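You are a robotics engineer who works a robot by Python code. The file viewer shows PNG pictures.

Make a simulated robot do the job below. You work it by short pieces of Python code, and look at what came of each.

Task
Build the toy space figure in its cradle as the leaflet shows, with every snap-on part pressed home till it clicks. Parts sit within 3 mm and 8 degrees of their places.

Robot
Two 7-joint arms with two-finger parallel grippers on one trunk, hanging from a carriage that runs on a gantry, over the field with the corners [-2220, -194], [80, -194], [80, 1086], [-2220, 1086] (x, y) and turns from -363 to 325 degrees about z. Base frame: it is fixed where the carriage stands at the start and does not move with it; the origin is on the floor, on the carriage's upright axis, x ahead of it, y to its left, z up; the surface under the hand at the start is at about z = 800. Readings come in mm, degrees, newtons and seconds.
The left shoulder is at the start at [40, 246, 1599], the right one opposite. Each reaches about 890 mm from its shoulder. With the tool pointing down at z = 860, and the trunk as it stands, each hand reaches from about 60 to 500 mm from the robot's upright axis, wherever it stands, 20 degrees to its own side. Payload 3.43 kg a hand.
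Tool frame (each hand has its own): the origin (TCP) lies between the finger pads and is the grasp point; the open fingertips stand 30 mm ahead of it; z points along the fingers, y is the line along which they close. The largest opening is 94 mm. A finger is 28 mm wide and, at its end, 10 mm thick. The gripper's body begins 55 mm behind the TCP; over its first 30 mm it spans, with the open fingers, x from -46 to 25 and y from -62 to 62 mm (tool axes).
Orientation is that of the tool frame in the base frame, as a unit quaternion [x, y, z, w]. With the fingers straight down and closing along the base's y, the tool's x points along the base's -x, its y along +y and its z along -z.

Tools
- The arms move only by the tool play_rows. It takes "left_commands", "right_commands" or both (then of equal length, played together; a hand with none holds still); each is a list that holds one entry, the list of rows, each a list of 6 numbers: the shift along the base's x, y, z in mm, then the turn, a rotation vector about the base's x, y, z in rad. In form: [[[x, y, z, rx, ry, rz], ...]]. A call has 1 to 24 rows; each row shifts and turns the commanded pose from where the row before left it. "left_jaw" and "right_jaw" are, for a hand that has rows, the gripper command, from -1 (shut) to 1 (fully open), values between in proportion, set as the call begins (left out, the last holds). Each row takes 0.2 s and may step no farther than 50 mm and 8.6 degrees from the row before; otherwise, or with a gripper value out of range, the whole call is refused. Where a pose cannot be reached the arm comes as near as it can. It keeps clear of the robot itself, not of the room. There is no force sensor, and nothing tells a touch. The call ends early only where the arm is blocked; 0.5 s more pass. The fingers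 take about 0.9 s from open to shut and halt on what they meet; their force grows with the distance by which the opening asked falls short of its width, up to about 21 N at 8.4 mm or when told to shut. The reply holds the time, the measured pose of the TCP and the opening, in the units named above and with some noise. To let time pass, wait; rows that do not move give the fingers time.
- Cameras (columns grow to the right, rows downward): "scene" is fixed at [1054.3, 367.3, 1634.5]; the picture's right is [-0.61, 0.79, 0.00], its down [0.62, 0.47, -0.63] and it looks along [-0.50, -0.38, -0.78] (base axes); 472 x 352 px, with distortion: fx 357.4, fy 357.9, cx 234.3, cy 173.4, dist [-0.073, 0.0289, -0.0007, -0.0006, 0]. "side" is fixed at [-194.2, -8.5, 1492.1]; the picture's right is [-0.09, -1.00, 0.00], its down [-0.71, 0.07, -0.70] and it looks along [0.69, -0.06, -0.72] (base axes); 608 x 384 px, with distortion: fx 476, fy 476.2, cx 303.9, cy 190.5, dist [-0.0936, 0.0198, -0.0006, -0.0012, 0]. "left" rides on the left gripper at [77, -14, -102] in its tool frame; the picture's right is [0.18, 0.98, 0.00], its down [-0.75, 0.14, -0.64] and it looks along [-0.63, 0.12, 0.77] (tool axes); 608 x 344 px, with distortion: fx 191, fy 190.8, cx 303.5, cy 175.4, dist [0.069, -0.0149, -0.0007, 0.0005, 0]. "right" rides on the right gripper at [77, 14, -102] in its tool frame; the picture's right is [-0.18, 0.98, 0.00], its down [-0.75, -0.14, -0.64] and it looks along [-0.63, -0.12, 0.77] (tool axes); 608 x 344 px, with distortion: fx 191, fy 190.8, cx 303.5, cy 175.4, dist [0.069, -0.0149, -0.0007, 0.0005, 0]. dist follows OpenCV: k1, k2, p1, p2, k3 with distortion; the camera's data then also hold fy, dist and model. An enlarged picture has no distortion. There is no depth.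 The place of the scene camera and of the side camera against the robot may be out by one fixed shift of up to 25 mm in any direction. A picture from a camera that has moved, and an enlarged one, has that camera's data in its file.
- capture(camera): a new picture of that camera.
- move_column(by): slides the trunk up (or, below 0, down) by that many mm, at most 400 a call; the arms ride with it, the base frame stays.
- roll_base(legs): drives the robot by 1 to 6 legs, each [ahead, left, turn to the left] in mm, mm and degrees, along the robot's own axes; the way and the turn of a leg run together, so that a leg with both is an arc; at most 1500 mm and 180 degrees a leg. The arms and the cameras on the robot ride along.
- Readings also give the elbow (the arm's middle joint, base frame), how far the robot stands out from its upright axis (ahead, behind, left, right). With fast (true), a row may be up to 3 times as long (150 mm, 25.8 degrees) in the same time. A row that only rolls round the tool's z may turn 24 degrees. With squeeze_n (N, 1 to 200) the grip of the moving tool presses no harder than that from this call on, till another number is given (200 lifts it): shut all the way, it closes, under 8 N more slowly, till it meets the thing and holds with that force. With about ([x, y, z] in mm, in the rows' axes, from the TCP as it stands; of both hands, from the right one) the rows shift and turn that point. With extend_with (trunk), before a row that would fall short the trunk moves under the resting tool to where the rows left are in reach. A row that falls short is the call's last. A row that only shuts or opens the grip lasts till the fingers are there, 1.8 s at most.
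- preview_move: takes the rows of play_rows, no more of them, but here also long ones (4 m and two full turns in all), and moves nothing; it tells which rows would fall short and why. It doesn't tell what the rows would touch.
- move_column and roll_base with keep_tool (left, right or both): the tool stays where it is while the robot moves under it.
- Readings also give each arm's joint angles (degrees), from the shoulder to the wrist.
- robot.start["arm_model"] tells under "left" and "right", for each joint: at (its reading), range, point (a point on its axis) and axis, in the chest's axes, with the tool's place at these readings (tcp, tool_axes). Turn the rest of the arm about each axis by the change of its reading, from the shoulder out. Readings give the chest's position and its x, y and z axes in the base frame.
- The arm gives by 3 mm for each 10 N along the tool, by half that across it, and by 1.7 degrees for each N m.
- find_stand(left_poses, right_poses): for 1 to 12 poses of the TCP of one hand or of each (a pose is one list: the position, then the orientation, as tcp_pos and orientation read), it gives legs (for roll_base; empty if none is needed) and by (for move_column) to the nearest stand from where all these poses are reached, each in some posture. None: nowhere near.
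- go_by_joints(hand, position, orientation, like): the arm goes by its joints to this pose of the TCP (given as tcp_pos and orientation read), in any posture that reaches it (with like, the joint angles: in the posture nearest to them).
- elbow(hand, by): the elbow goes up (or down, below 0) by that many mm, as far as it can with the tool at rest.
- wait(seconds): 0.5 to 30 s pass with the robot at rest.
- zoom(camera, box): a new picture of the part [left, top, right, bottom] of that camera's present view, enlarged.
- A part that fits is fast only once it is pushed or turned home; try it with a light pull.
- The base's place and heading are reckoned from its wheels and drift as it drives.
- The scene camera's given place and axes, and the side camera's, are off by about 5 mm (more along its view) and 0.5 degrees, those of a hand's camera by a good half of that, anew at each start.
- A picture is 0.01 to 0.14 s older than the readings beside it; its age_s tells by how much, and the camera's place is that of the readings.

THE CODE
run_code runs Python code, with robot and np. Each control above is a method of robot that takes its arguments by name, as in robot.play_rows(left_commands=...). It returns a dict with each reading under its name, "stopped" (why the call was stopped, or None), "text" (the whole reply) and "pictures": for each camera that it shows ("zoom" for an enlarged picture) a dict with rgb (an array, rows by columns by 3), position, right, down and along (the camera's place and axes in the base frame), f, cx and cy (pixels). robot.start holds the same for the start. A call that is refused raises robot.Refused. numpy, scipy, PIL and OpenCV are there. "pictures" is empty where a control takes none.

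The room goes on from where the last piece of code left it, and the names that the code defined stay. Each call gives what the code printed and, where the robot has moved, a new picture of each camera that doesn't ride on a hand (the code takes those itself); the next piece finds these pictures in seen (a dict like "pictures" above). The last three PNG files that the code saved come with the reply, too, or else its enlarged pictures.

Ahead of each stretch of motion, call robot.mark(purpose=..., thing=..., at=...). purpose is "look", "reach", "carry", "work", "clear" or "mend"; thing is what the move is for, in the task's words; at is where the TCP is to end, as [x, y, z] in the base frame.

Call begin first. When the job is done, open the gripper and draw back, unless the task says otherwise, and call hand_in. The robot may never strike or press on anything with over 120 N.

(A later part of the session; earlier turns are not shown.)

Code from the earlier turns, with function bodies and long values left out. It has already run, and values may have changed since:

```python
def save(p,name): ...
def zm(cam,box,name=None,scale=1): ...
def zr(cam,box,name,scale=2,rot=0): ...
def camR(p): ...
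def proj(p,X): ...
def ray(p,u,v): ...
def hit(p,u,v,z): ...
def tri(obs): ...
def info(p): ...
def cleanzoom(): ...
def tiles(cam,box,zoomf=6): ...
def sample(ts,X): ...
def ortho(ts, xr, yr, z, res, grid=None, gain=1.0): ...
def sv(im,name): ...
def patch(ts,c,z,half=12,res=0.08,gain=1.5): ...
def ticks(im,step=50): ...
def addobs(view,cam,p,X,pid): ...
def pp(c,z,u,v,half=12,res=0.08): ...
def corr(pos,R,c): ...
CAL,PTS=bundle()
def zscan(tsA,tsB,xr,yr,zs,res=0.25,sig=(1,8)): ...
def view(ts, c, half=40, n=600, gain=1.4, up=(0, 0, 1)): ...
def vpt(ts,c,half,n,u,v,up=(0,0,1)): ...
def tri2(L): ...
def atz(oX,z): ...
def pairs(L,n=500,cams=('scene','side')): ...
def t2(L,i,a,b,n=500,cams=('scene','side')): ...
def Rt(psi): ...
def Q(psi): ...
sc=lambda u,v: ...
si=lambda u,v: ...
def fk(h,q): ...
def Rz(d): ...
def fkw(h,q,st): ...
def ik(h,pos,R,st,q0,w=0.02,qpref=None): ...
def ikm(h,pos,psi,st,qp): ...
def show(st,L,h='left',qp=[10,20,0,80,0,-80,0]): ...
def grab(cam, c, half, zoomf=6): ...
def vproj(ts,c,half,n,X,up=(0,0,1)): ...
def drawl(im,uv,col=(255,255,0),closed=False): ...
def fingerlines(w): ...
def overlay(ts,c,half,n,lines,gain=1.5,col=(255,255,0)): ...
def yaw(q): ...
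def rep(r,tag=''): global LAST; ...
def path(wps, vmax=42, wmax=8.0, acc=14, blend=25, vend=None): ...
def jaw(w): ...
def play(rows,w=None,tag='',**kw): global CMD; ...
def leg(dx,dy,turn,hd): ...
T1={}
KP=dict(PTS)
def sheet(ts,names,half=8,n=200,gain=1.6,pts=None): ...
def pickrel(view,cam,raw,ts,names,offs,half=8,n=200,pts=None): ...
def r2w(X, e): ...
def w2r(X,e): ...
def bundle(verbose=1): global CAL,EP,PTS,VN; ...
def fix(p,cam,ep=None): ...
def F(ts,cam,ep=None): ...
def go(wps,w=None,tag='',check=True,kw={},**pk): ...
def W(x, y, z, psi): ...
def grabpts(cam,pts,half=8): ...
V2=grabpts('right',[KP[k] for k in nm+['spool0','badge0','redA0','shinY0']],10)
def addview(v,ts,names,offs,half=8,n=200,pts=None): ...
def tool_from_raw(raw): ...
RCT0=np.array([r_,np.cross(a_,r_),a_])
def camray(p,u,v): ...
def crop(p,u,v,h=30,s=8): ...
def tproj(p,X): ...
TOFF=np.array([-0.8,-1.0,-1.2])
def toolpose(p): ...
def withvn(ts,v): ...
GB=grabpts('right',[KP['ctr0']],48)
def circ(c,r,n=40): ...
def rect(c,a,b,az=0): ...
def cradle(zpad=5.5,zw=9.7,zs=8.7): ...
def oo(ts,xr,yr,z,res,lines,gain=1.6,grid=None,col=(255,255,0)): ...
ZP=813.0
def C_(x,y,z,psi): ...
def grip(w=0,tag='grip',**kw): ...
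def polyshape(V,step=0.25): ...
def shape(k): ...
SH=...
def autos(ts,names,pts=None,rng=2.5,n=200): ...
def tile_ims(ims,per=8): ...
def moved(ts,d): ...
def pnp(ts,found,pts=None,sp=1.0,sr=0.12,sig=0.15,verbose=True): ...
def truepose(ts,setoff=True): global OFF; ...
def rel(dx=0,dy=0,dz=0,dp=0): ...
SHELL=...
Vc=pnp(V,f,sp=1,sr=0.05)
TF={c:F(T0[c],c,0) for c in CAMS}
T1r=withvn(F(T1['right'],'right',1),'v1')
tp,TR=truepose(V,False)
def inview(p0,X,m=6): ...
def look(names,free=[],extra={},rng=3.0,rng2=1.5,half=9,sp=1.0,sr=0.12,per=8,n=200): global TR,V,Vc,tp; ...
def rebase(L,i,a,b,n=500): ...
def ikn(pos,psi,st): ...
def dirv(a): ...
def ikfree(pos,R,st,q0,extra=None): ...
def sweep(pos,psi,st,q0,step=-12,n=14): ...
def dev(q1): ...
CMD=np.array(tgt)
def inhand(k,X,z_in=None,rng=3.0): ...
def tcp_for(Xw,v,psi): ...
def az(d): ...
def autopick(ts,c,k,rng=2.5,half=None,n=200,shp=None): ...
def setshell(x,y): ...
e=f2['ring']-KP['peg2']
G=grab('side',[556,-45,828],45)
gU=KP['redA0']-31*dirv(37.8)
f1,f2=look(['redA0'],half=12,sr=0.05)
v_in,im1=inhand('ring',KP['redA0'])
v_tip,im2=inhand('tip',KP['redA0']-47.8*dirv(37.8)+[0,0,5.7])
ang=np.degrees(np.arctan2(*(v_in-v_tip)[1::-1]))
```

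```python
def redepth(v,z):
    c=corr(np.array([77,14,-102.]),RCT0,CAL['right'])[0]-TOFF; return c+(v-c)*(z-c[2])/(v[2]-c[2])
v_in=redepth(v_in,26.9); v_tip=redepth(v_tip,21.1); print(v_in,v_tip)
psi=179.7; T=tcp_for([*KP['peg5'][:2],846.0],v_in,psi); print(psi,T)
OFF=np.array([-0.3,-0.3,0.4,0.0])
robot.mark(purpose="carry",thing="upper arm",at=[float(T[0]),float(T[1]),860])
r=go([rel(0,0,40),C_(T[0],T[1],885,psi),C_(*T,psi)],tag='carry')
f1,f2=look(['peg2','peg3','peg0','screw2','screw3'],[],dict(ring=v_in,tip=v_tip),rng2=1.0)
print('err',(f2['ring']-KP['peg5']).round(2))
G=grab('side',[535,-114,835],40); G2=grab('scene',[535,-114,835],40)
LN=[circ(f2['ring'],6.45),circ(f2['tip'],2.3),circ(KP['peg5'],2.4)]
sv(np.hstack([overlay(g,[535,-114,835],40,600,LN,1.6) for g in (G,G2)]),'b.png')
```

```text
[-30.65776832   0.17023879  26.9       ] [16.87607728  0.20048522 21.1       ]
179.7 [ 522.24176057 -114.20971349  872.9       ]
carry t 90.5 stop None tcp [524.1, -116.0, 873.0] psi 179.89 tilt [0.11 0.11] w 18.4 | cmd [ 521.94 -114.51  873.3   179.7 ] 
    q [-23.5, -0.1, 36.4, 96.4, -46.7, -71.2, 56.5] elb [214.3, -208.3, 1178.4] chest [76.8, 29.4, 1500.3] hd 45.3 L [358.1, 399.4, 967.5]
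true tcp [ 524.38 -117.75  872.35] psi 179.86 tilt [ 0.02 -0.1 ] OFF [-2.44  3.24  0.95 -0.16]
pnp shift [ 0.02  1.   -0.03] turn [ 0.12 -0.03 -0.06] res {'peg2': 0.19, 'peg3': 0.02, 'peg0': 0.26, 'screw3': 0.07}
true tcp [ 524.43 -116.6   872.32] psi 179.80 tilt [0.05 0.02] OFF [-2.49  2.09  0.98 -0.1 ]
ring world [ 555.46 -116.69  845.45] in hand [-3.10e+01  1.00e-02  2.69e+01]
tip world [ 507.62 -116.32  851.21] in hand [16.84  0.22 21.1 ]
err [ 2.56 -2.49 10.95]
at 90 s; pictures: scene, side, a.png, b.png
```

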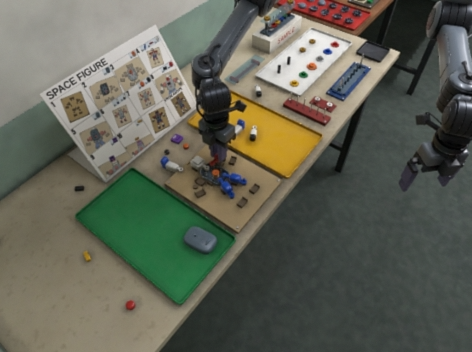

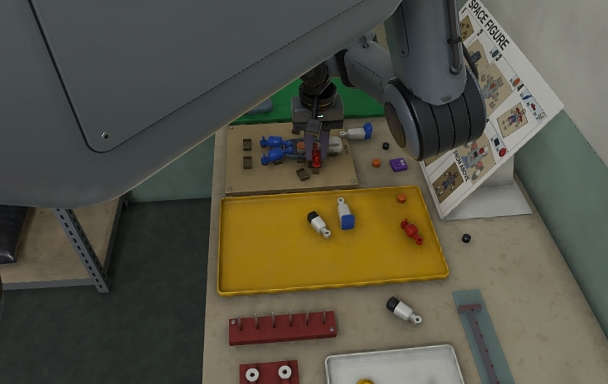

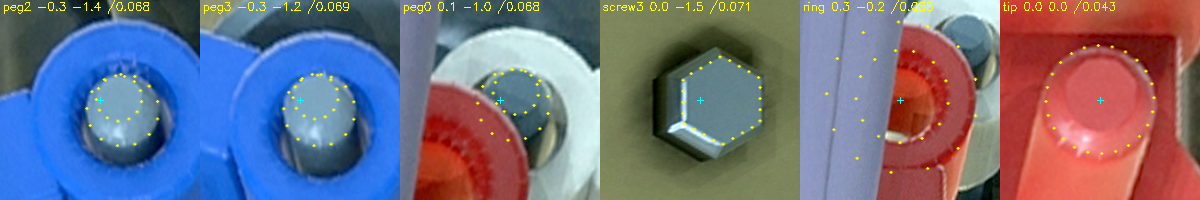

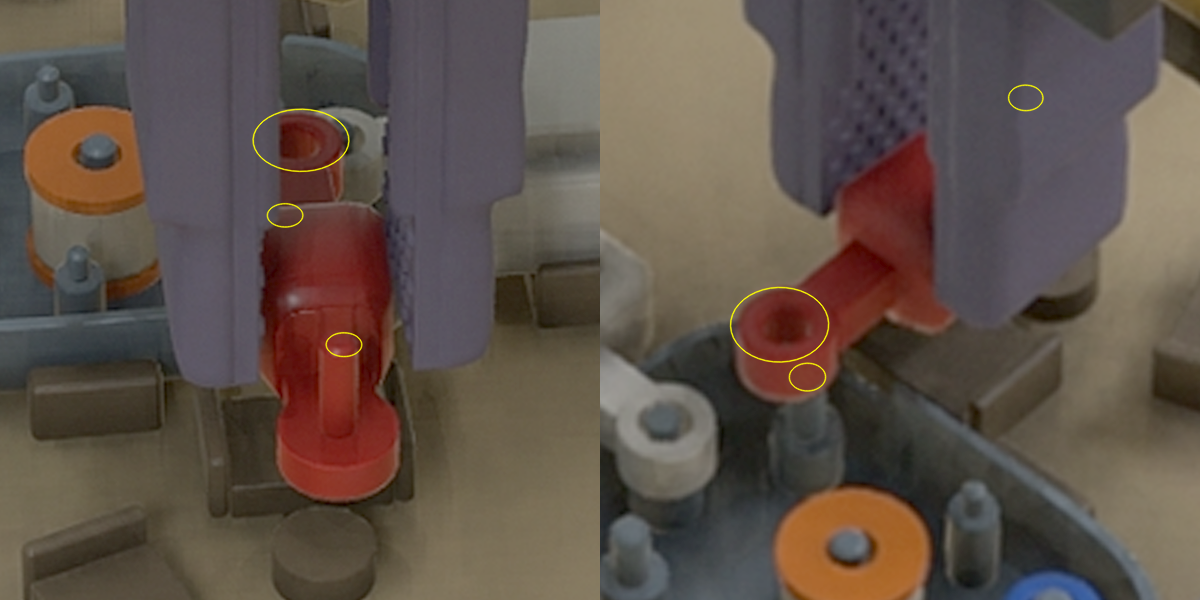

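```python
v_in=(f2['ring']-tp)@TR
r=go([rel(-1.7,1.8,-0.7)],tag='align',acc=3)
f1,f2=look(['peg2','peg3','peg0','screw3'],[],dict(ring=v_in,tip=v_tip),rng2=0.8)
print('err',(f2['ring']-KP['peg5']).round(2))
```

```text
align t 91.2 stop None tcp [520.3, -113.7, 872.2] psi 179.89 tilt [ 0.11 -0.  ] w 18.4 | cmd [ 520.24 -112.71  872.6   179.7 ] 
    q [-24.0, -0.1, 35.5, 96.6, -45.8, -71.1, 56.6] elb [211.7, -207.3, 1178.9] chest [76.7, 29.5, 1500.3] hd 45.3 L [358.1, 399.6, 967.6]
true tcp [ 521.39 -114.49  870.24] psi 179.83 tilt [ 0.09 -0.1 ] OFF [-1.15  1.78  2.36 -0.13]
pnp shift [-0.27  0.88  0.9 ] turn [ 0.11 -0.02 -0.05] res {'peg2': 0.19, 'peg3': 0.06, 'peg0': 0.22, 'screw3': 0.02}
true tcp [ 521.15 -113.48  871.13] psi 179.78 tilt [0.11 0.01] OFF [-0.91  0.77  1.47 -0.08]
ring world [ 552.14 -113.58  844.29] in hand [-3.095e+01  1.000e-02  2.690e+01]
tip world [ 504.37 -113.19  850.  ] in hand [16.82  0.22 21.1 ]
err [-0.76  0.62  9.79]
at 91 s; pictures: scene, side, a.png
```

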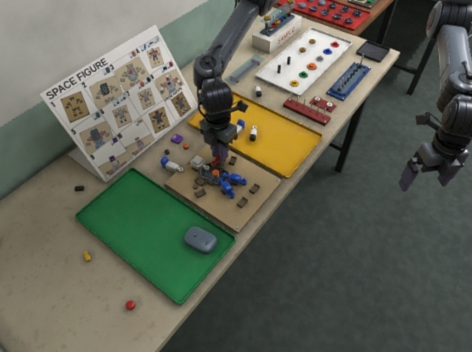

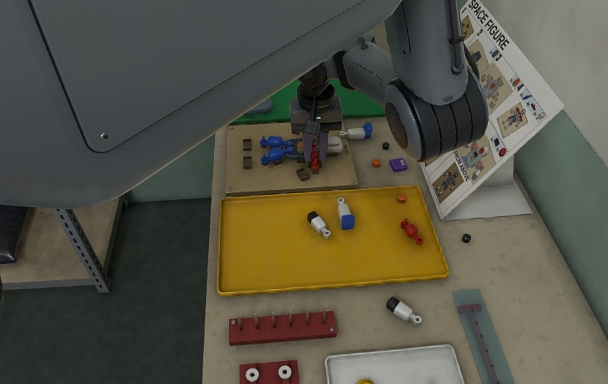

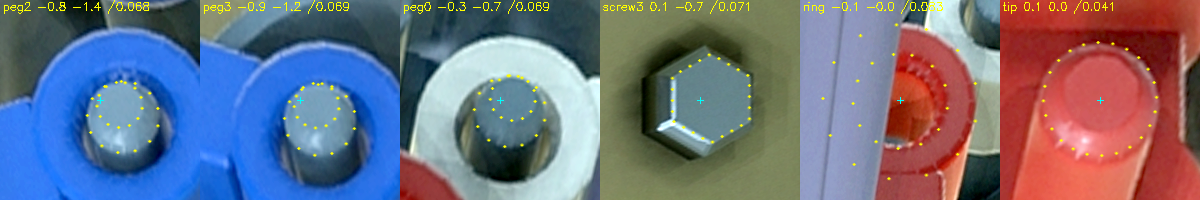

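```python
r=go([rel(0.15,-0.1,-2),rel(0.15,-0.1,-12.2)],tag='insert',acc=2.5,vmax=6)
f1,f2=look(['peg2','peg3','peg0','screw3'],[],dict(ring=v_in,tip=v_tip),rng2=0.8)
G=grab('side',[535,-114,828],40); G2=grab('scene',[535,-114,828],40)
sv(np.hstack([view(g,[535,-114,828],40,500,1.6) for g in (G,G2)]),'b.png')
```

```text
insert t 92.5 stop None tcp [521.2, -112.7, 859.8] psi 180.00 tilt [0.11 0.  ] w 18.4 | cmd [ 520.39 -112.81  860.4   179.7 ] 
    q [-24.4, 1.4, 33.3, 94.5, -43.0, -69.1, 56.0] elb [216.4, -215.4, 1180.2] chest [76.8, 29.4, 1500.3] hd 45.3 L [358.2, 399.5, 967.6]
true tcp [ 520.35 -114.19  860.68] psi 179.90 tilt [ 0.11 -0.1 ] OFF [ 0.05  1.38 -0.28 -0.2 ]
pnp shift [ 0.95  0.6  -1.49] turn [ 0.06 -0.11 -0.1 ] res {'peg2': 0.38, 'peg3': 0.22, 'peg0': 1.15, 'screw3': 0.24}
true tcp [ 521.46 -113.61  859.32] psi 179.80 tilt [ 0.22 -0.04] OFF [-1.07  0.8   1.08 -0.1 ]
ring world [ 552.85 -113.81  832.54] in hand [-31.28  -0.07  26.9 ]
tip world [ 504.37 -113.23  838.15] in hand [17.18  0.34 21.1 ]
at 93 s; pictures: scene, side, a.png, b.png
```

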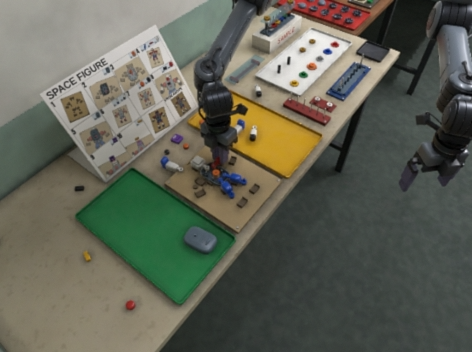

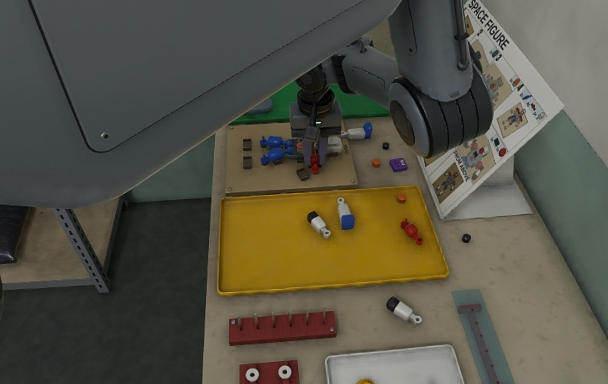

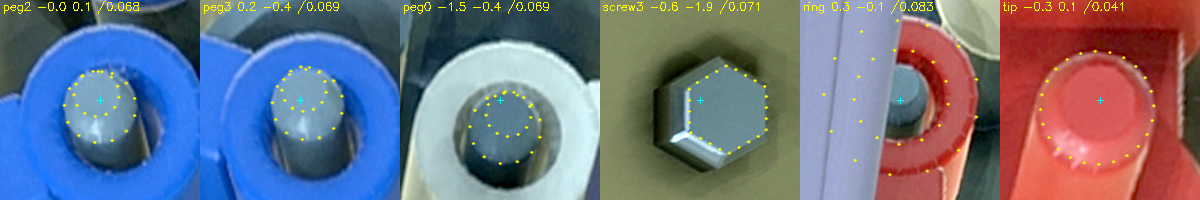

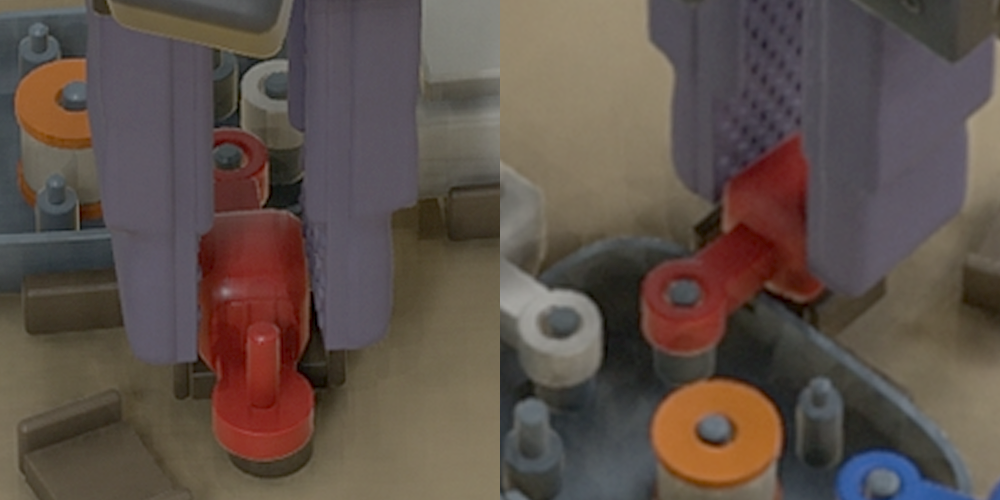

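```python
robot.mark(purpose="clear",thing="upper arm",at=[521,-113,885])
r=grip(33,'open')
gU=KP['uBring0']-31*dirv(198.8); print(gU)
OFF=np.array([0.0,0.0,0.2,0.0])
robot.mark(purpose="reach",thing="second upper arm",at=[float(gU[0]),float(gU[1]),844])
r=go([rel(0,0,28),C_(gU[0],gU[1],888,198.8),C_(gU[0],gU[1],864,198.8)],tag='to uB')
f1,f2=look(['uBring0'],half=12,sr=0.05,rng=4)
save(zm('right',[200,20,400,200]),'b.png')
```

```text
open t 93.3 stop None tcp [521.0, -112.8, 859.7] psi 179.89 tilt [ 0.11 -0.  ] w 32.7 | cmd [ 520.39 -112.81  860.4   179.7 ] 
    q [-24.4, 1.4, 33.3, 94.5, -43.0, -69.1, 56.0] elb [216.4, -215.4, 1180.2] chest [76.8, 29.4, 1500.3] hd 45.3 L [358.1, 399.5, 967.6]
[ 335.54998598 -272.43230181  818.70432689]
to uB t 95.8 stop None tcp [334.3, -271.4, 863.2] psi -161.00 tilt [-0.13  0.09] w 32.7 | cmd [ 335.55 -272.43  864.2   198.8 ] 
    q [-56.4, -5.6, 36.0, 102.9, -38.5, -43.9, 29.2] elb [80.2, -296.1, 1288.6] chest [76.7, 29.4, 1500.3] hd 45.3 L [358.1, 399.4, 967.5]
true tcp [ 335.8  -274.93  863.34] psi 199.13 tilt [-0.22  0.18] OFF [-0.25  2.5   0.86 -0.33]
pnp shift [0.09 1.84 0.03] turn [ 0.01 -0.    0.  ] res {'uBring0': 0.03}
true tcp [ 335.89 -273.07  863.37] psi 199.13 tilt [-0.22  0.18] OFF [-0.34  0.64  0.83 -0.33]
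at 96 s; pictures: scene, side, a.png, b.png
```

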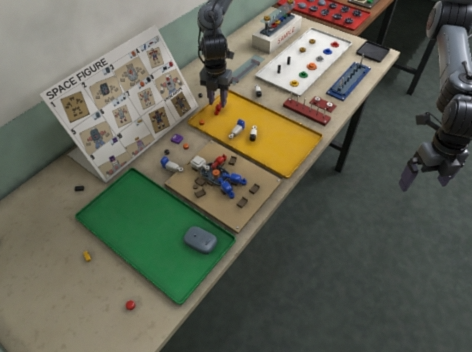

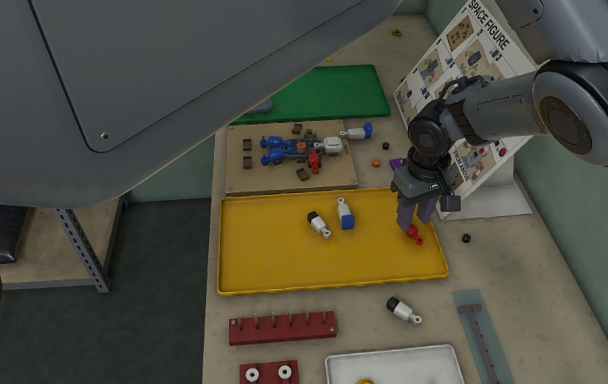

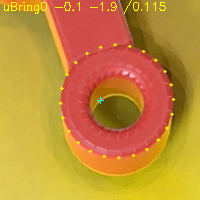

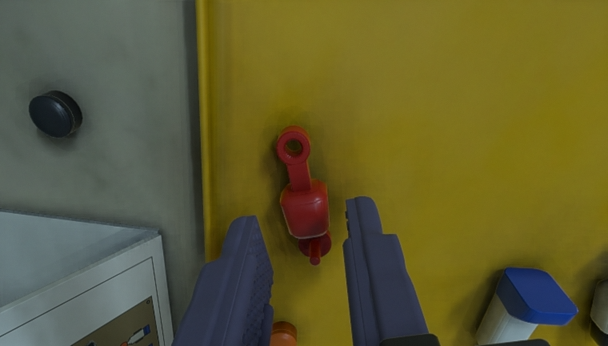

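```python
OFF=np.array([-0.1,0.2,0.4,-0.2])
r=go([C_(gU[0],gU[1],844.7,198.8)],tag='down',acc=6,vmax=14,vend=4)
r=grip(0)
v_in,im1=inhand('ring',KP['uBring0'])
v_tip,im2=inhand('tip',KP['uBring0']-47.8*dirv(198.8)+[0,0,5.7])
sv(np.hstack([im1,im2]),'b.png')
ang=np.degrees(np.arctan2(*(v_in-v_tip)[1::-1])); print('angle in hand',ang,np.linalg.norm((v_in-v_tip)[:2]))
assert abs(ang)<3 and 17<LAST['right_width']<21
psi=180.2+ang; T=tcp_for([*KP['peg4'][:2],846.0],v_in,psi); print(psi,T)
OFF=np.array([-0.8,0.0,0.5,0.0])
robot.mark(purpose="carry",thing="second upper arm",at=[float(T[0]),float(T[1]),859])
r=go([rel(0,0,44),C_(T[0],T[1],888,psi),C_(*T,psi)],tag='carry')
f1,f2=look(['peg1','peg3','peg0','peg5','screw1'],[],dict(ring=v_in,tip=v_tip),rng2=1.0)
print('err',(f2['ring']-KP['peg4']).round(2))
```

```text
down t 96.8 stop None tcp [334.3, -272.5, 844.2] psi -161.00 tilt [-0.13  0.09] w 32.7 | cmd [ 335.45 -272.23  845.1   198.6 ] 
    q [-54.7, -4.9, 34.6, 99.1, -35.5, -42.8, 26.9] elb [89.6, -293.1, 1282.3] chest [76.8, 29.5, 1500.3] hd 45.3 L [358.1, 399.6, 967.6]
grip t 97.8 stop None tcp [334.4, -272.5, 844.3] psi -161.47 tilt [-0.04  0.23] w 18.7 | cmd [ 335.45 -272.23  845.1   198.6 ] 
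    q [-54.6, -5.0, 34.8, 99.1, -35.6, -42.8, 27.3] elb [87.7, -289.9, 1283.0] chest [76.8, 29.4, 1500.3] hd 45.3 L [358.1, 399.5, 967.5]
true tcp [ 336.5  -274.    844.52] psi 198.53 tilt [-0.17  0.2 ] OFF [-1.05  1.76  0.58  0.07]
ring in hand [31.57  0.59 25.82]
true tcp [ 336.5  -274.    844.52] psi 198.53 tilt [-0.17  0.2 ] OFF [-1.05  1.76  0.58  0.07]
tip in hand [-16.57   0.1   20.04]
angle in hand 0.5724299442948041 48.141948875418684
180.7724299442948 [ 618.67862555 -114.35943378  871.8192964 ]
carry t 100.6 stop None tcp [617.0, -114.3, 871.1] psi -178.97 tilt [ 0.   -0.11] w 18.7 | cmd [ 617.88 -114.36  872.32  180.77] 
    q [-11.2, 11.1, 36.9, 80.7, -53.6, -70.7, 60.8] elb [313.3, -202.5, 1172.1] chest [76.7, 29.4, 1500.3] hd 45.3 L [358.1, 399.4, 967.5]
true tcp [ 618.1  -114.77  871.53] psi 180.90 tilt [ 0.   -0.06] OFF [-0.23  0.41  0.79 -0.13]
pnp shift [ 1.41 -1.68 -0.81] turn [0.04 0.16 0.33] res {'peg1': 0.07, 'peg3': 0.75, 'peg0': 0.75, 'peg5': 0.57, 'screw1': 0.23}
true tcp [ 619.31 -115.93  870.48] psi 181.23 tilt [-0.16 -0.02] OFF [-1.43  1.57  1.84 -0.46]
ring world [ 587.66 -116.05  844.75] in hand [31.57  0.56 25.82]
tip world [ 635.79 -115.48  850.4 ] in hand [-16.54   0.1   20.04]
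err [ 0.56 -1.85 10.25]
at 101 s; pictures: scene, side, b.png, a.png
```

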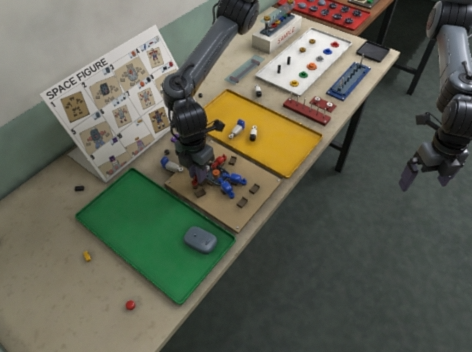

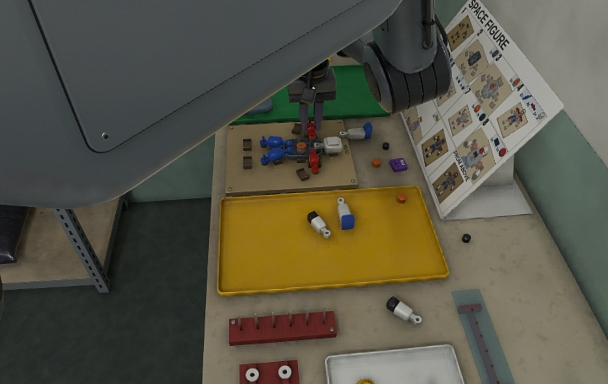

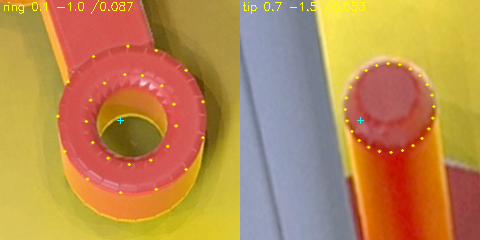

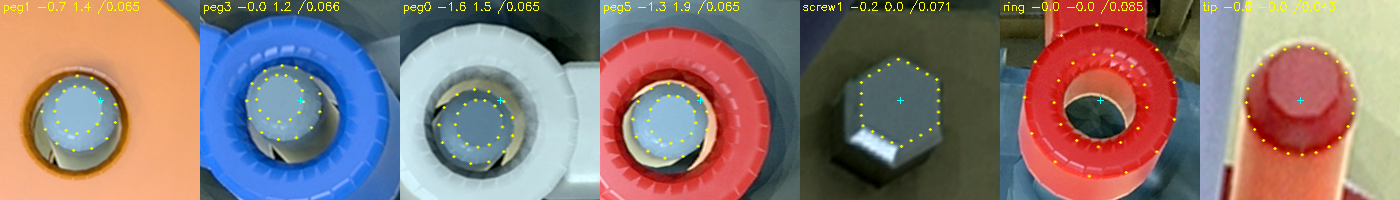

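```python
r=go([rel(0,0.9,-1.2),rel(0,0.9,-12.3)],tag='insert',acc=1.8,vmax=5)
f1,f2=look(['screw1','screw0'],['peg0','peg1','peg2','peg3','peg4','peg5'],dict(ring=v_in,tip=v_tip),rng2=1.3)
G=grab('side',[605,-114,828],40)
sv(np.hstack([view(G,[605,-114,828],40,500,1.6),view(Vc,[588,-114,830],18,500,1.6)]),'b.png')
```

```text
insert t 102.0 stop None tcp [617.0, -113.8, 859.3] psi -178.97 tilt [ 0.   -0.11] w 18.7 | cmd [ 617.88 -113.46  860.02  180.77] 
    q [-11.7, 12.2, 34.3, 78.7, -50.2, -68.3, 59.9] elb [313.4, -206.2, 1175.7] chest [76.8, 29.4, 1500.3] hd 45.3 L [358.1, 399.5, 967.5]
true tcp [ 617.32 -113.88  858.58] psi 181.00 tilt [0.05 0.02] OFF [ 0.56  0.42  1.44 -0.23]
pnp shift [ 0.18  0.19 -0.23] turn [-0.04  0.    0.05] res {'screw1': 0.02, 'screw0': 0.02}
true tcp [ 617.52 -113.69  858.35] psi 181.06 tilt [ 0.05 -0.01] OFF [ 0.36  0.23  1.66 -0.29]
peg0 [ 568.8  -123.36  834.5 ] moved [-1.2   0.84]
peg1 [569.58 -90.58 835.5 ] moved [-0.42  0.52]
peg2 [559.22 -64.44 834.5 ] moved [0.22 0.66]
peg3 [581.16 -64.92 834.5 ] moved [0.16 0.18]
peg4 [ 586.02 -113.86  834.5 ] moved [-1.08  0.34]
peg5 [ 552.18 -113.12  834.5 ] moved [-0.72  1.08]
ring world [ 585.84 -113.73  832.51] in hand [31.7   0.55 25.82]
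tip world [ 634.04 -113.3   838.33] in hand [-16.5    0.09  20.04]
at 102 s; pictures: scene, side, a.png, b.png
```

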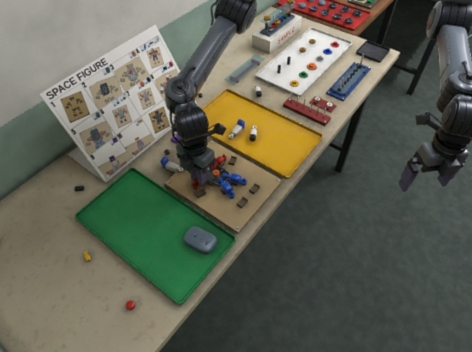

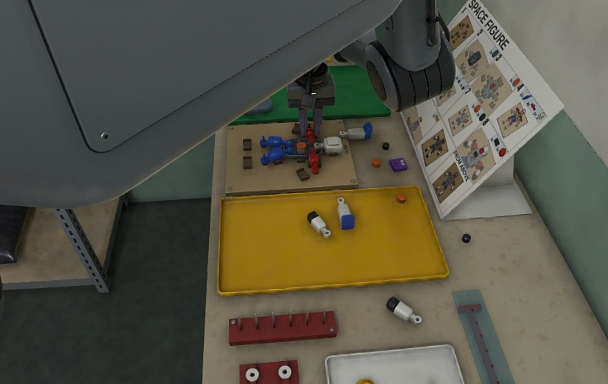

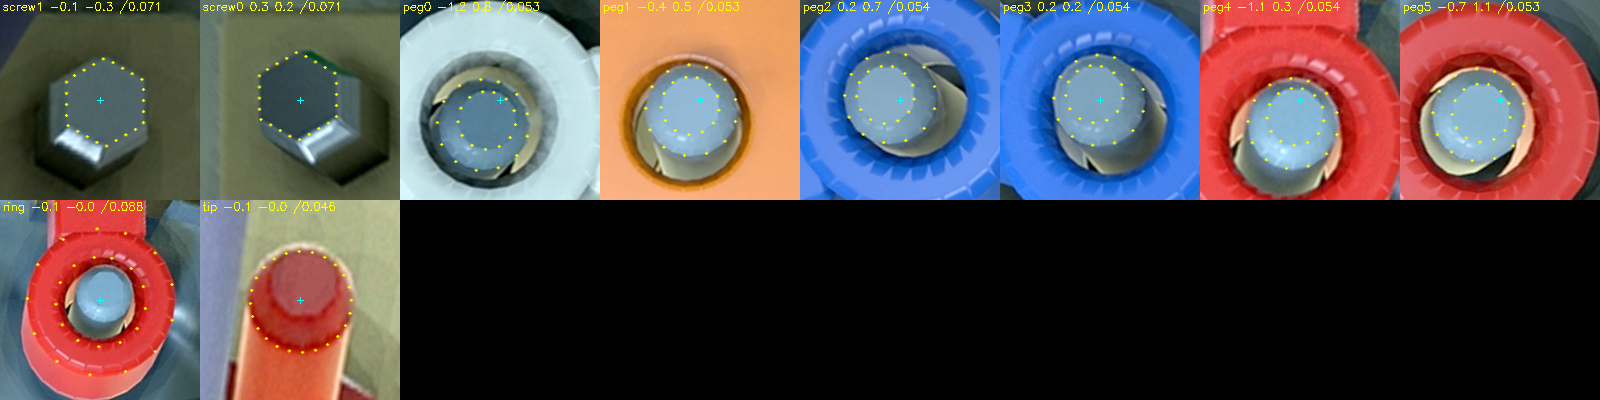

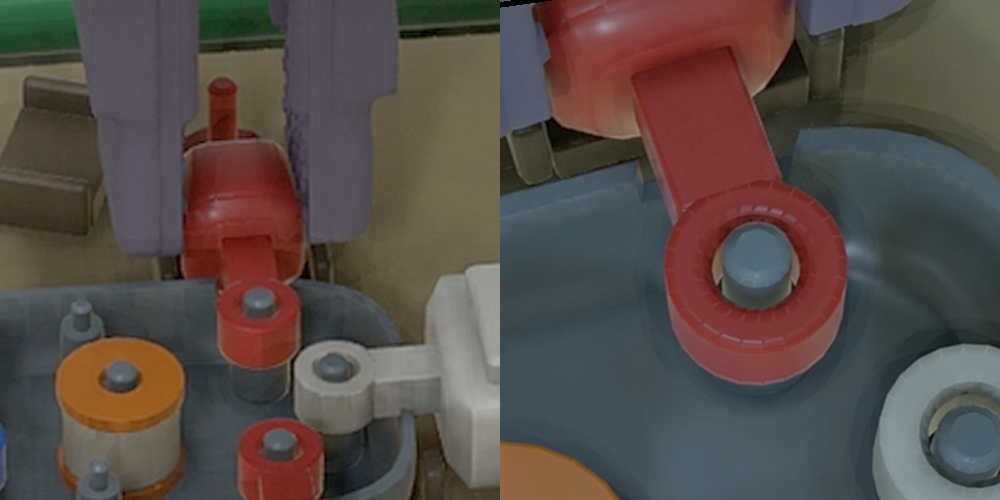

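```python
def superel(c,a,b,azm,e=4.0,n=80):
    t=np.linspace(0,2*np.pi,n+1); x=a*np.sign(np.cos(t))*np.abs(np.cos(t))**(2/e); y=b*np.sign(np.sin(t))*np.abs(np.sin(t))**(2/e)
    return np.asarray(c,float)+np.stack([x,y,0*t],1)@Rz(azm).T
print('grooves z',zscan(TF['left'],TF['right'],[738,768],[5,19],np.arange(815,826,0.2),0.1,(1.5,10)),zscan(TF['scene'],TF['right'],[738,768],[5,19],np.arange(815,826,0.2),0.1,(1.5,10)))
V2c=withvn(F([dict(t,**t['raw']) for t in V2],'right',1),'v2')
sv(np.hstack([ortho(t,[715,795],[-40,58],z,0.16,10,1.6) for t,z in ((TF['scene'],820.7),(TF['right'],820.7),(T1r,820.7))]),'a.png')
GS=grab('side',[570,-150,835],35); GC=grab('scene',[570,-150,835],35)
SH['boss']=('r',22.6,22.6,0)
for g in (GS,GC):
    for k,X in (('boss',[570,-157.3,840.7]),('ring',[569,-123.5,832.3])):
        Y,s,im=autopick(g,np.array(X),k,2.5); print(k,Y.round(2))
sv(np.hstack([view(g,[570,-150,830],35,600,1.3) for g in (GS,GC)]),'b.png')
```

```text
grooves z (np.float64(818.8000000000009), np.float64(0.67)) (np.float64(819.0000000000009), np.float64(0.57))
boss [ 571.   -157.54  840.7 ]
ring [ 569.7  -123.42  832.3 ]
boss [ 567.4  -159.02  840.7 ]
ring [ 570.38 -124.1   832.3 ]
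at 102 s; pictures: a.png, b.png
```

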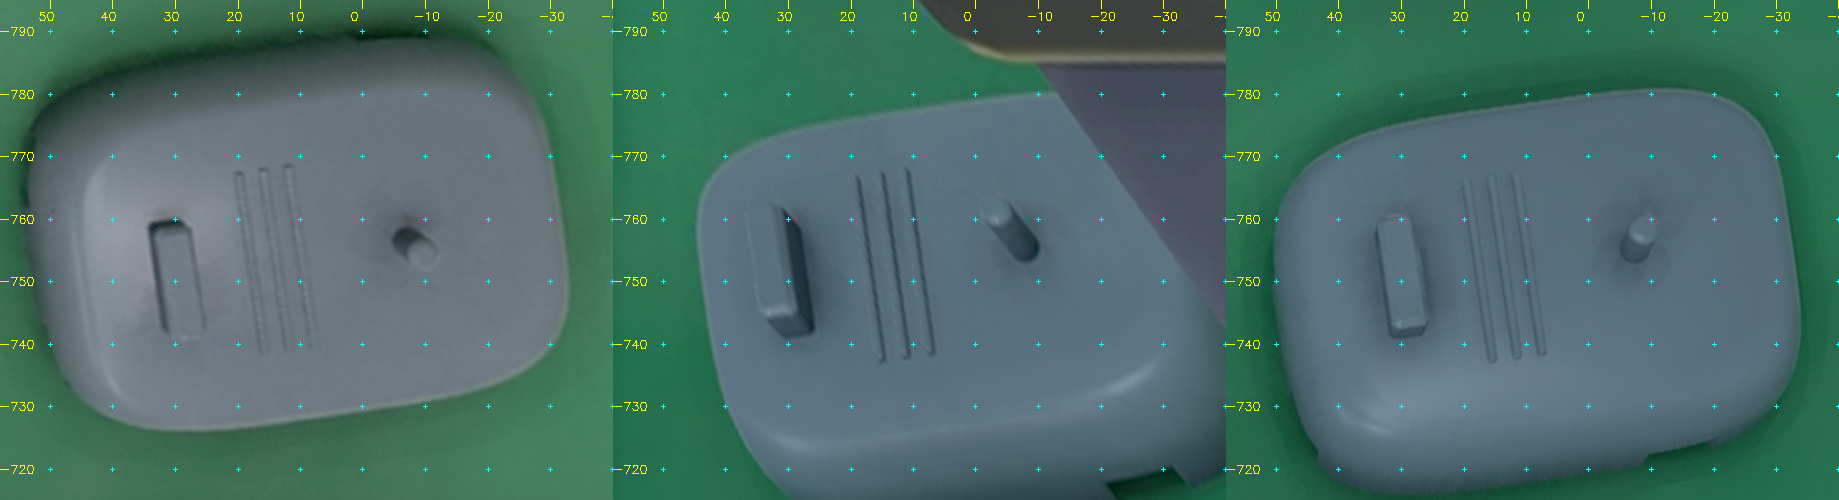

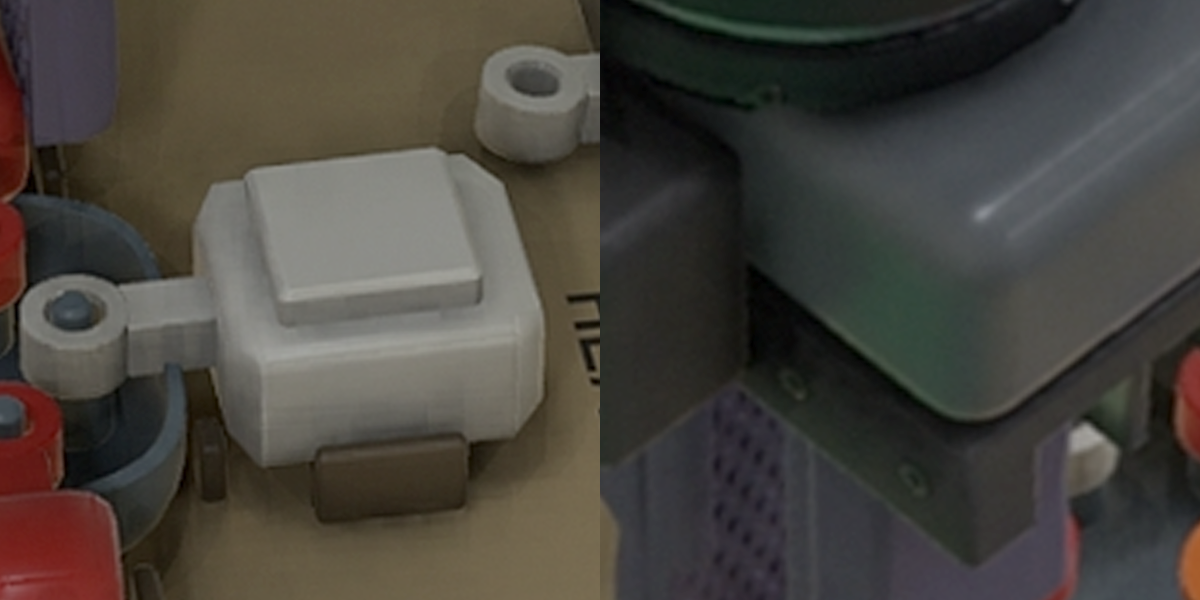

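```python
GBc=withvn(GB,'v3')
im1=oo(GBc,[812,888],[-42,56],820.5,0.13,[superel([849.8,7.35,820.5],42,29,97.2,4.0),superel([849.8,7.35,820.5],42,29,97.2,4.0)*0+[849.8,7.35,820.5]],1.7)
FC=np.array([753.8,7.45,804.7])
def flines(c,a=97.2):
    return [superel(c,42,29,a,4.0),circ(c+dirv(a)*-15+[0,0,21],2.3),rect(c+dirv(a)*22.6+[0,0,19.5],5.4,18,a)]
ims=[oo(t,[716,792],[-42,56],804.7,0.13,flines(FC),1.7) for t in (TF['scene'],TF['right'],TF['left'],T1r,F(T1['side'],'side'))]
sv(np.hstack([im1,ims[0]]),'a.png'); sv(np.vstack([np.hstack(ims[1:3]),np.hstack(ims[3:5])]),'b.png')
```

```text
at 102 s; pictures: a.png, b.png
```

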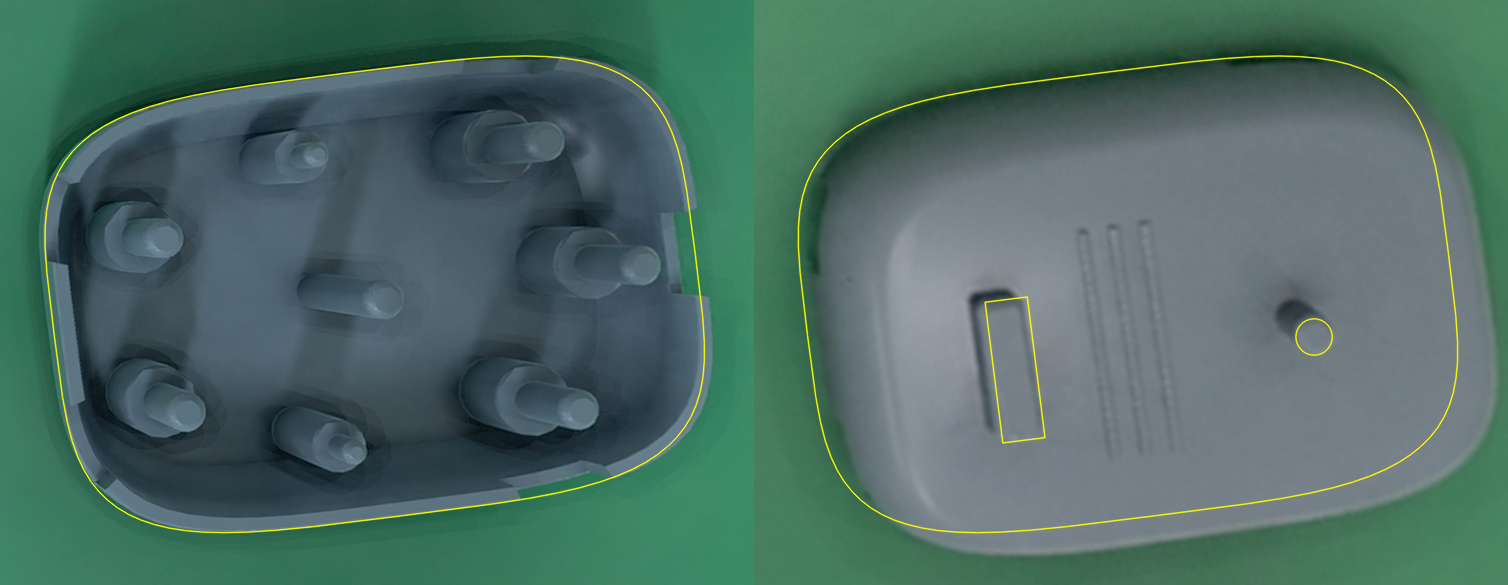

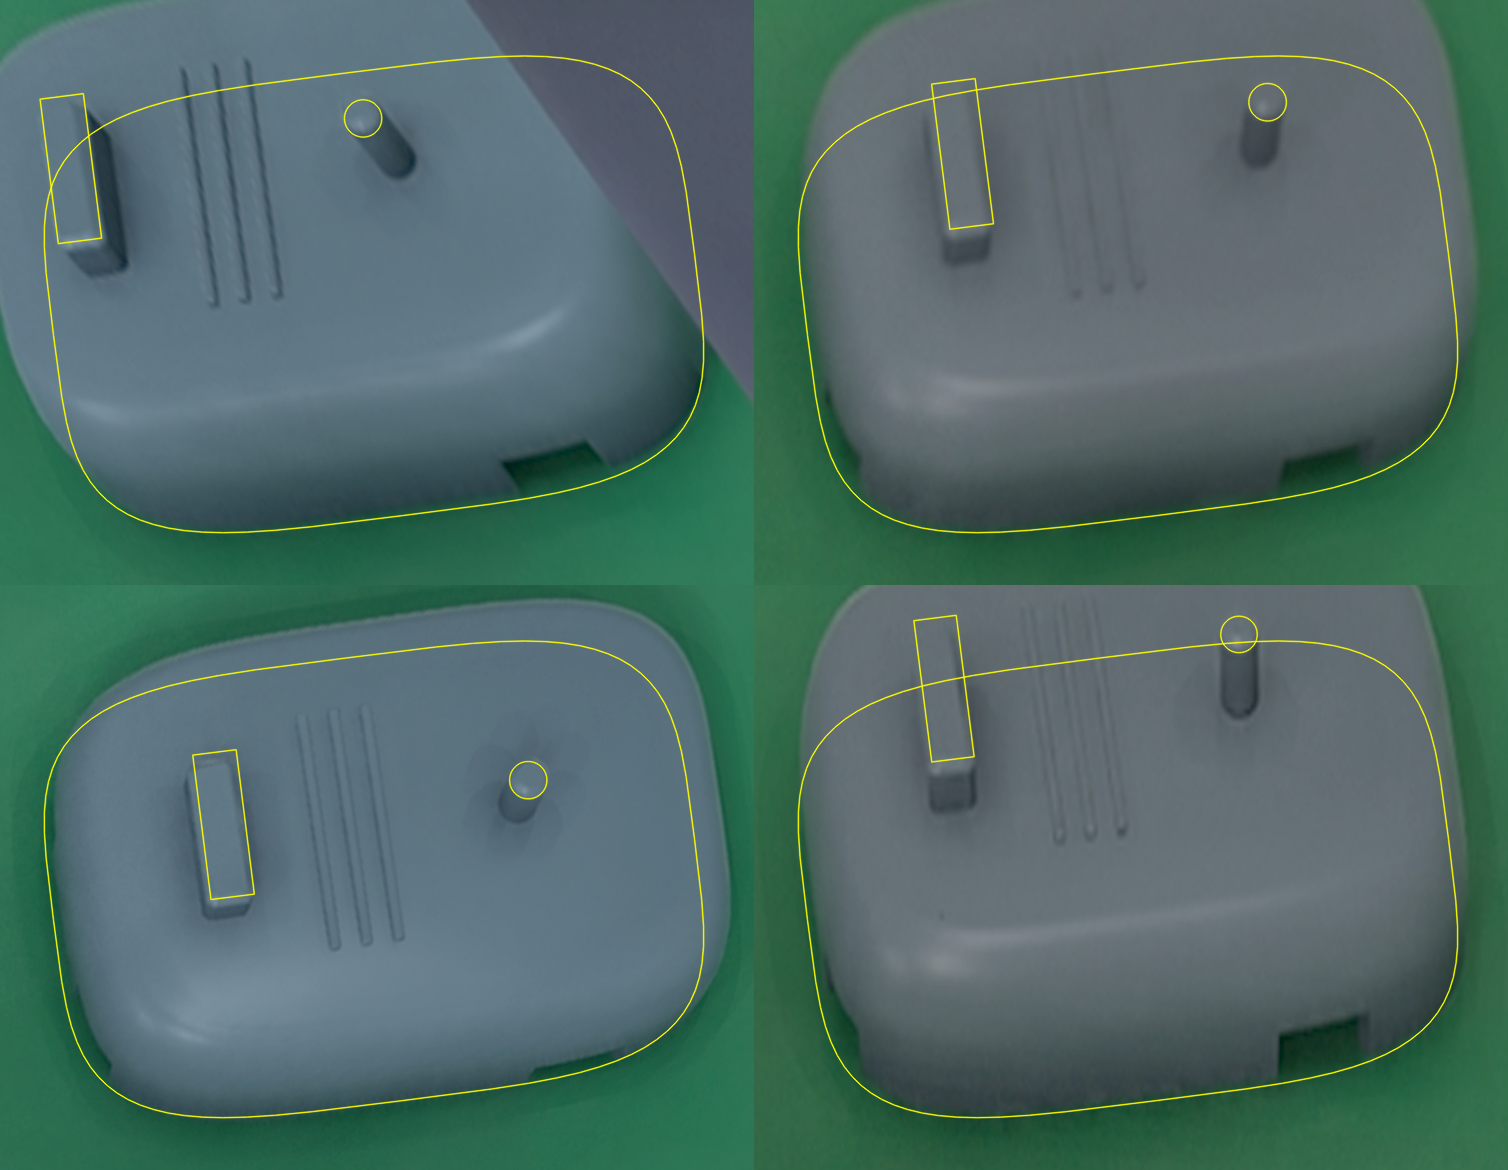

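```python
robot.mark(purpose="clear",thing="second upper arm",at=[618,-113,885])
r=grip(30,'open')
r=go([rel(0,0,14)],tag='up',acc=8)
FC=np.array([753.85,7.1,804.7]); gF=FC+7*dirv(97.2)
OFF=np.array([0.6,-0.3,0.6,-0.1])
robot.mark(purpose="reach",thing="front shell",at=[float(gF[0]),float(gF[1]),838])
r=go([C_(630,-102,884,173),C_(gF[0],gF[1],884,97.2),C_(gF[0],gF[1],864,97.2)],w=72,tag='to front')
SH['fpeg']=('c',2.3); SH['rib']=('r',5.2,17.8,97.2); KP['rib0']=FC+23*dirv(97.2)+[0,0,19.4]
f1,f2=look(['fpeg0','rib0'],half=12,sr=0.05,sp=0.8,rng=3,n=260)
save(zm('right',[200,20,400,200]),'b.png')
```

```text
open t 102.8 stop None tcp [617.0, -113.9, 859.2] psi -178.97 tilt [ 0.   -0.11] w 29.8 | cmd [ 617.88 -113.46  860.02  180.77] 
    q [-11.7, 12.2, 34.3, 78.7, -50.2, -68.3, 59.8] elb [313.4, -206.2, 1175.7] chest [76.8, 29.4, 1500.3] hd 45.3 L [358.1, 399.5, 967.5]
up t 103.7 stop None tcp [616.6, -113.3, 872.5] psi -178.97 tilt [0. 0.] w 29.8 | cmd [ 617.88 -113.46  874.02  180.77] 
    q [-11.3, 10.7, 37.3, 81.4, -54.0, -71.1, 60.9] elb [311.6, -200.2, 1170.5] chest [76.7, 29.4, 1500.3] hd 45.3 L [358.1, 399.6, 967.5]
to front t 107.0 stop None tcp [754.0, 14.5, 865.1] psi 97.06 tilt [-0.16 -0.01] w 71.4 | cmd [753.57  13.74 864.6   97.1 ] 
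    q [19.3, 11.5, 27.5, 49.2, -2.8, -71.6, 101.3] elb [434.4, -79.9, 1196.8] chest [76.8, 29.5, 1500.3] hd 45.3 L [358.1, 399.6, 967.6]
true tcp [752.26  13.39 864.02] psi 96.97 tilt [-0.16  0.06] OFF [1.31 0.35 0.58 0.13]
pnp shift [ 0.39 -1.2  -1.84] turn [ 0.   -0.   -0.01] res {'fpeg0': 0.36, 'rib0': 0.37}
true tcp [752.65  12.2  862.17] psi 96.96 tilt [-0.16  0.07] OFF [0.92 1.54 2.43 0.14]
at 107 s; pictures: scene, side, a.png, b.png
```

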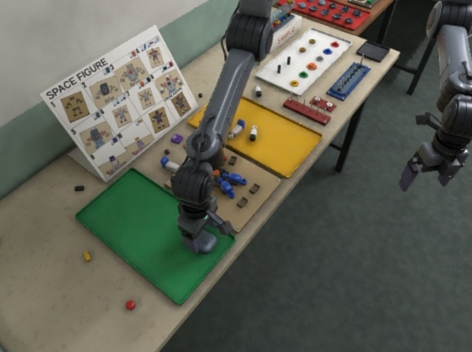

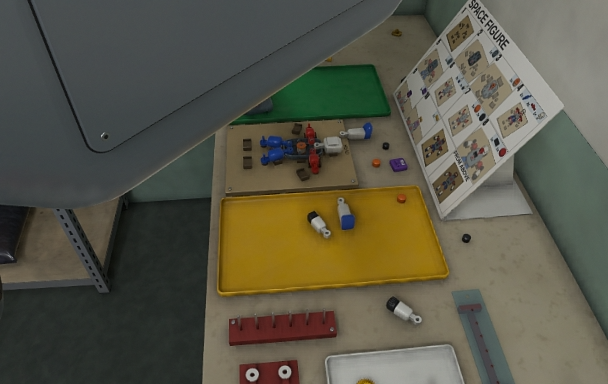

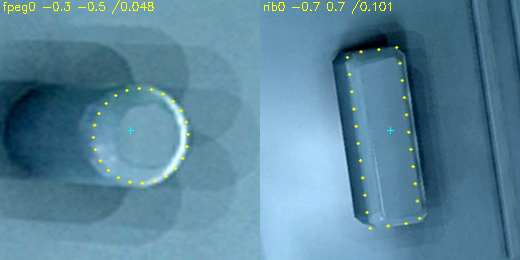

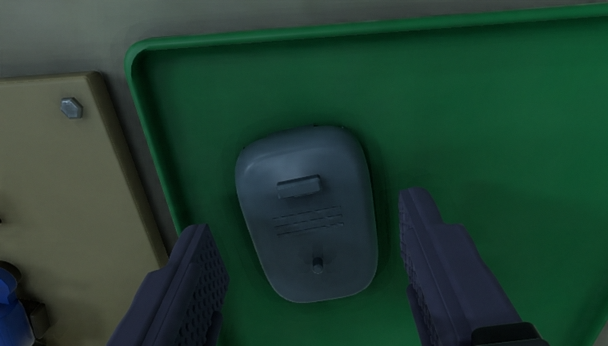

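```python
OFF=np.array([0.8,0.0,0.5,0.0])
r=go([C_(gF[0],gF[1],838.0,97.2)],tag='down',acc=6,vmax=14,vend=4)
r=grip(0)
fp_in,im1=inhand('fpeg',KP['fpeg0'])
V=grabpts('right',[FC+[0,0,10]],46); tp,TR=truepose(V,False)
zt=np.mean([tp[2],LAST['right_tcp_pos'][2],CMD[2]-0.5]); print('zt',zt)
V=moved(V,np.array([0,0,zt-tp[2],0,0,0])); tp[2]=zt
def flines(c,a):
    c=np.asarray(c,float)
    return [superel(c-0.6*dirv(a),42.2,29,a,4.0),circ(c+dirv(a)*-14.6+[0,0,21],2.3),rect(c+dirv(a)*23+[0,0,19.6],4.0,16.6,a),rect(c+dirv(a)*23+[0,0,15.6],5.6,18.2,a)]+[np.array([c+dirv(a)*s+dirv(a+90)*k+[0,0,15.9] for k in(-15,15)]) for s in (2.6,6.5,10.4)]
c=tp+TR@fp_in+14.6*dirv(97.2); c[2]=804.7; print(c)
sv(oo(V,[716,792],[-42,56],820,0.09,flines(c,97.2),1.7),'b.png'); sv(im1,'a.png')
```

```text
down t 108.2 stop None tcp [752.5, 13.9, 838.8] psi 97.13 tilt [-0.17  0.15] w 71.4 | cmd [753.77  14.04 838.5   97.2 ] 
    q [22.3, 13.0, 26.8, 39.7, -2.2, -65.5, 100.5] elb [448.6, -73.7, 1207.4] chest [76.7, 29.4, 1500.3] hd 45.3 L [358.0, 399.5, 967.5]
grip t 109.5 stop None tcp [752.8, 13.8, 839.0] psi 97.13 tilt [-0.17  0.15] w 57.3 | cmd [753.77  14.04 838.5   97.2 ] 
    q [22.3, 13.0, 26.9, 39.8, -2.2, -65.4, 100.5] elb [448.6, -73.7, 1207.4] chest [76.8, 29.4, 1500.3] hd 45.3 L [358.1, 399.5, 967.6]
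true tcp [752.87  12.68 839.3 ] psi 97.22 tilt [-0.12  0.07] OFF [ 0.9   1.37 -0.8  -0.02]
fpeg in hand [-20.76   0.44  13.06]
true tcp [752.87  12.68 839.3 ] psi 97.22 tilt [-0.12  0.07] OFF [ 0.9   1.37 -0.8  -0.02]
zt 838.7681329619762
[754.06377728   6.63762028 804.7       ]
at 110 s; pictures: scene, side, b.png, a.png
```

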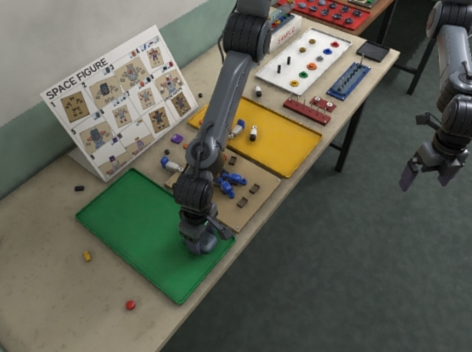

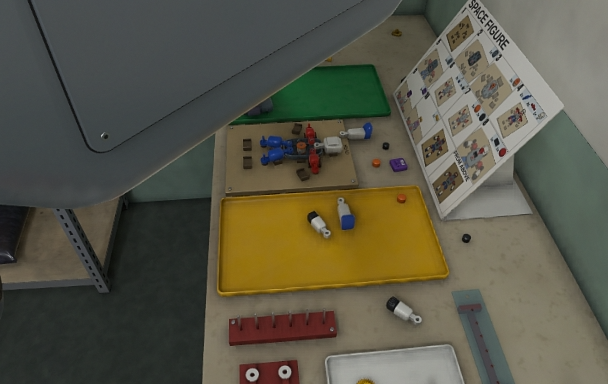

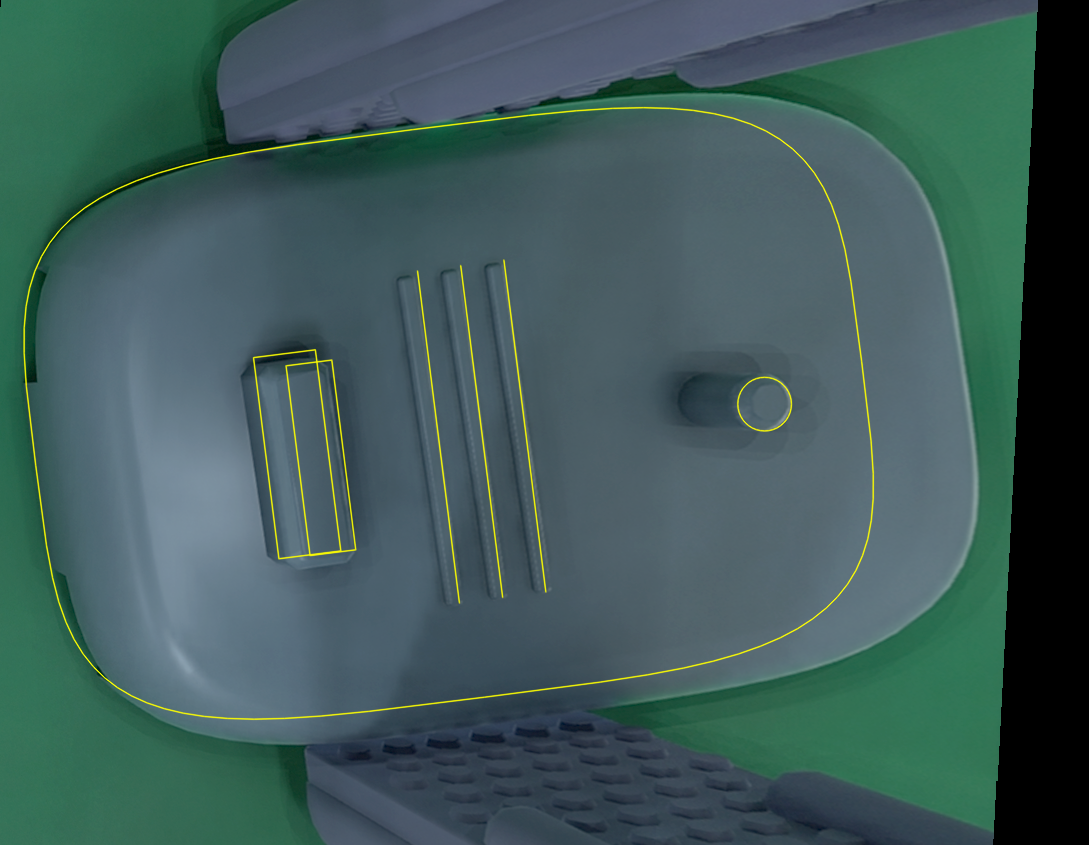

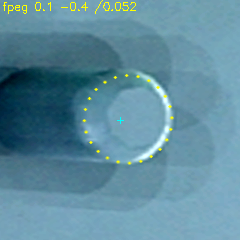

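```python
c=np.array([753.8,7.05,804.7]); fc_in=(c-tp)@TR; fang=97.22-98.05; print(fc_in)
def setshell2(x,y,rot):
    for i in range(6): KP['peg%d'%i]=np.array([x,y,ZP])+Rz(rot)@np.array(list(SHELL.values())[i])
setshell2(569.5,-92.55,-1.3)
GS=grab('side',[570,-95,830],55); GC=grab('scene',[570,-95,830],55)
LN=[circ(KP['peg%d'%i],2.4) for i in range(6)]+[superel([569.5,-93.15,829],42.2,29,88.7,4.0)]
sv(np.hstack([overlay(g,[570,-95,830],55,850,LN,1.6) for g in (GS,GC)]),'a.png')
```

```text
[-5.75378075  0.28327207 34.06104278]
at 110 s; pictures: a.png
```

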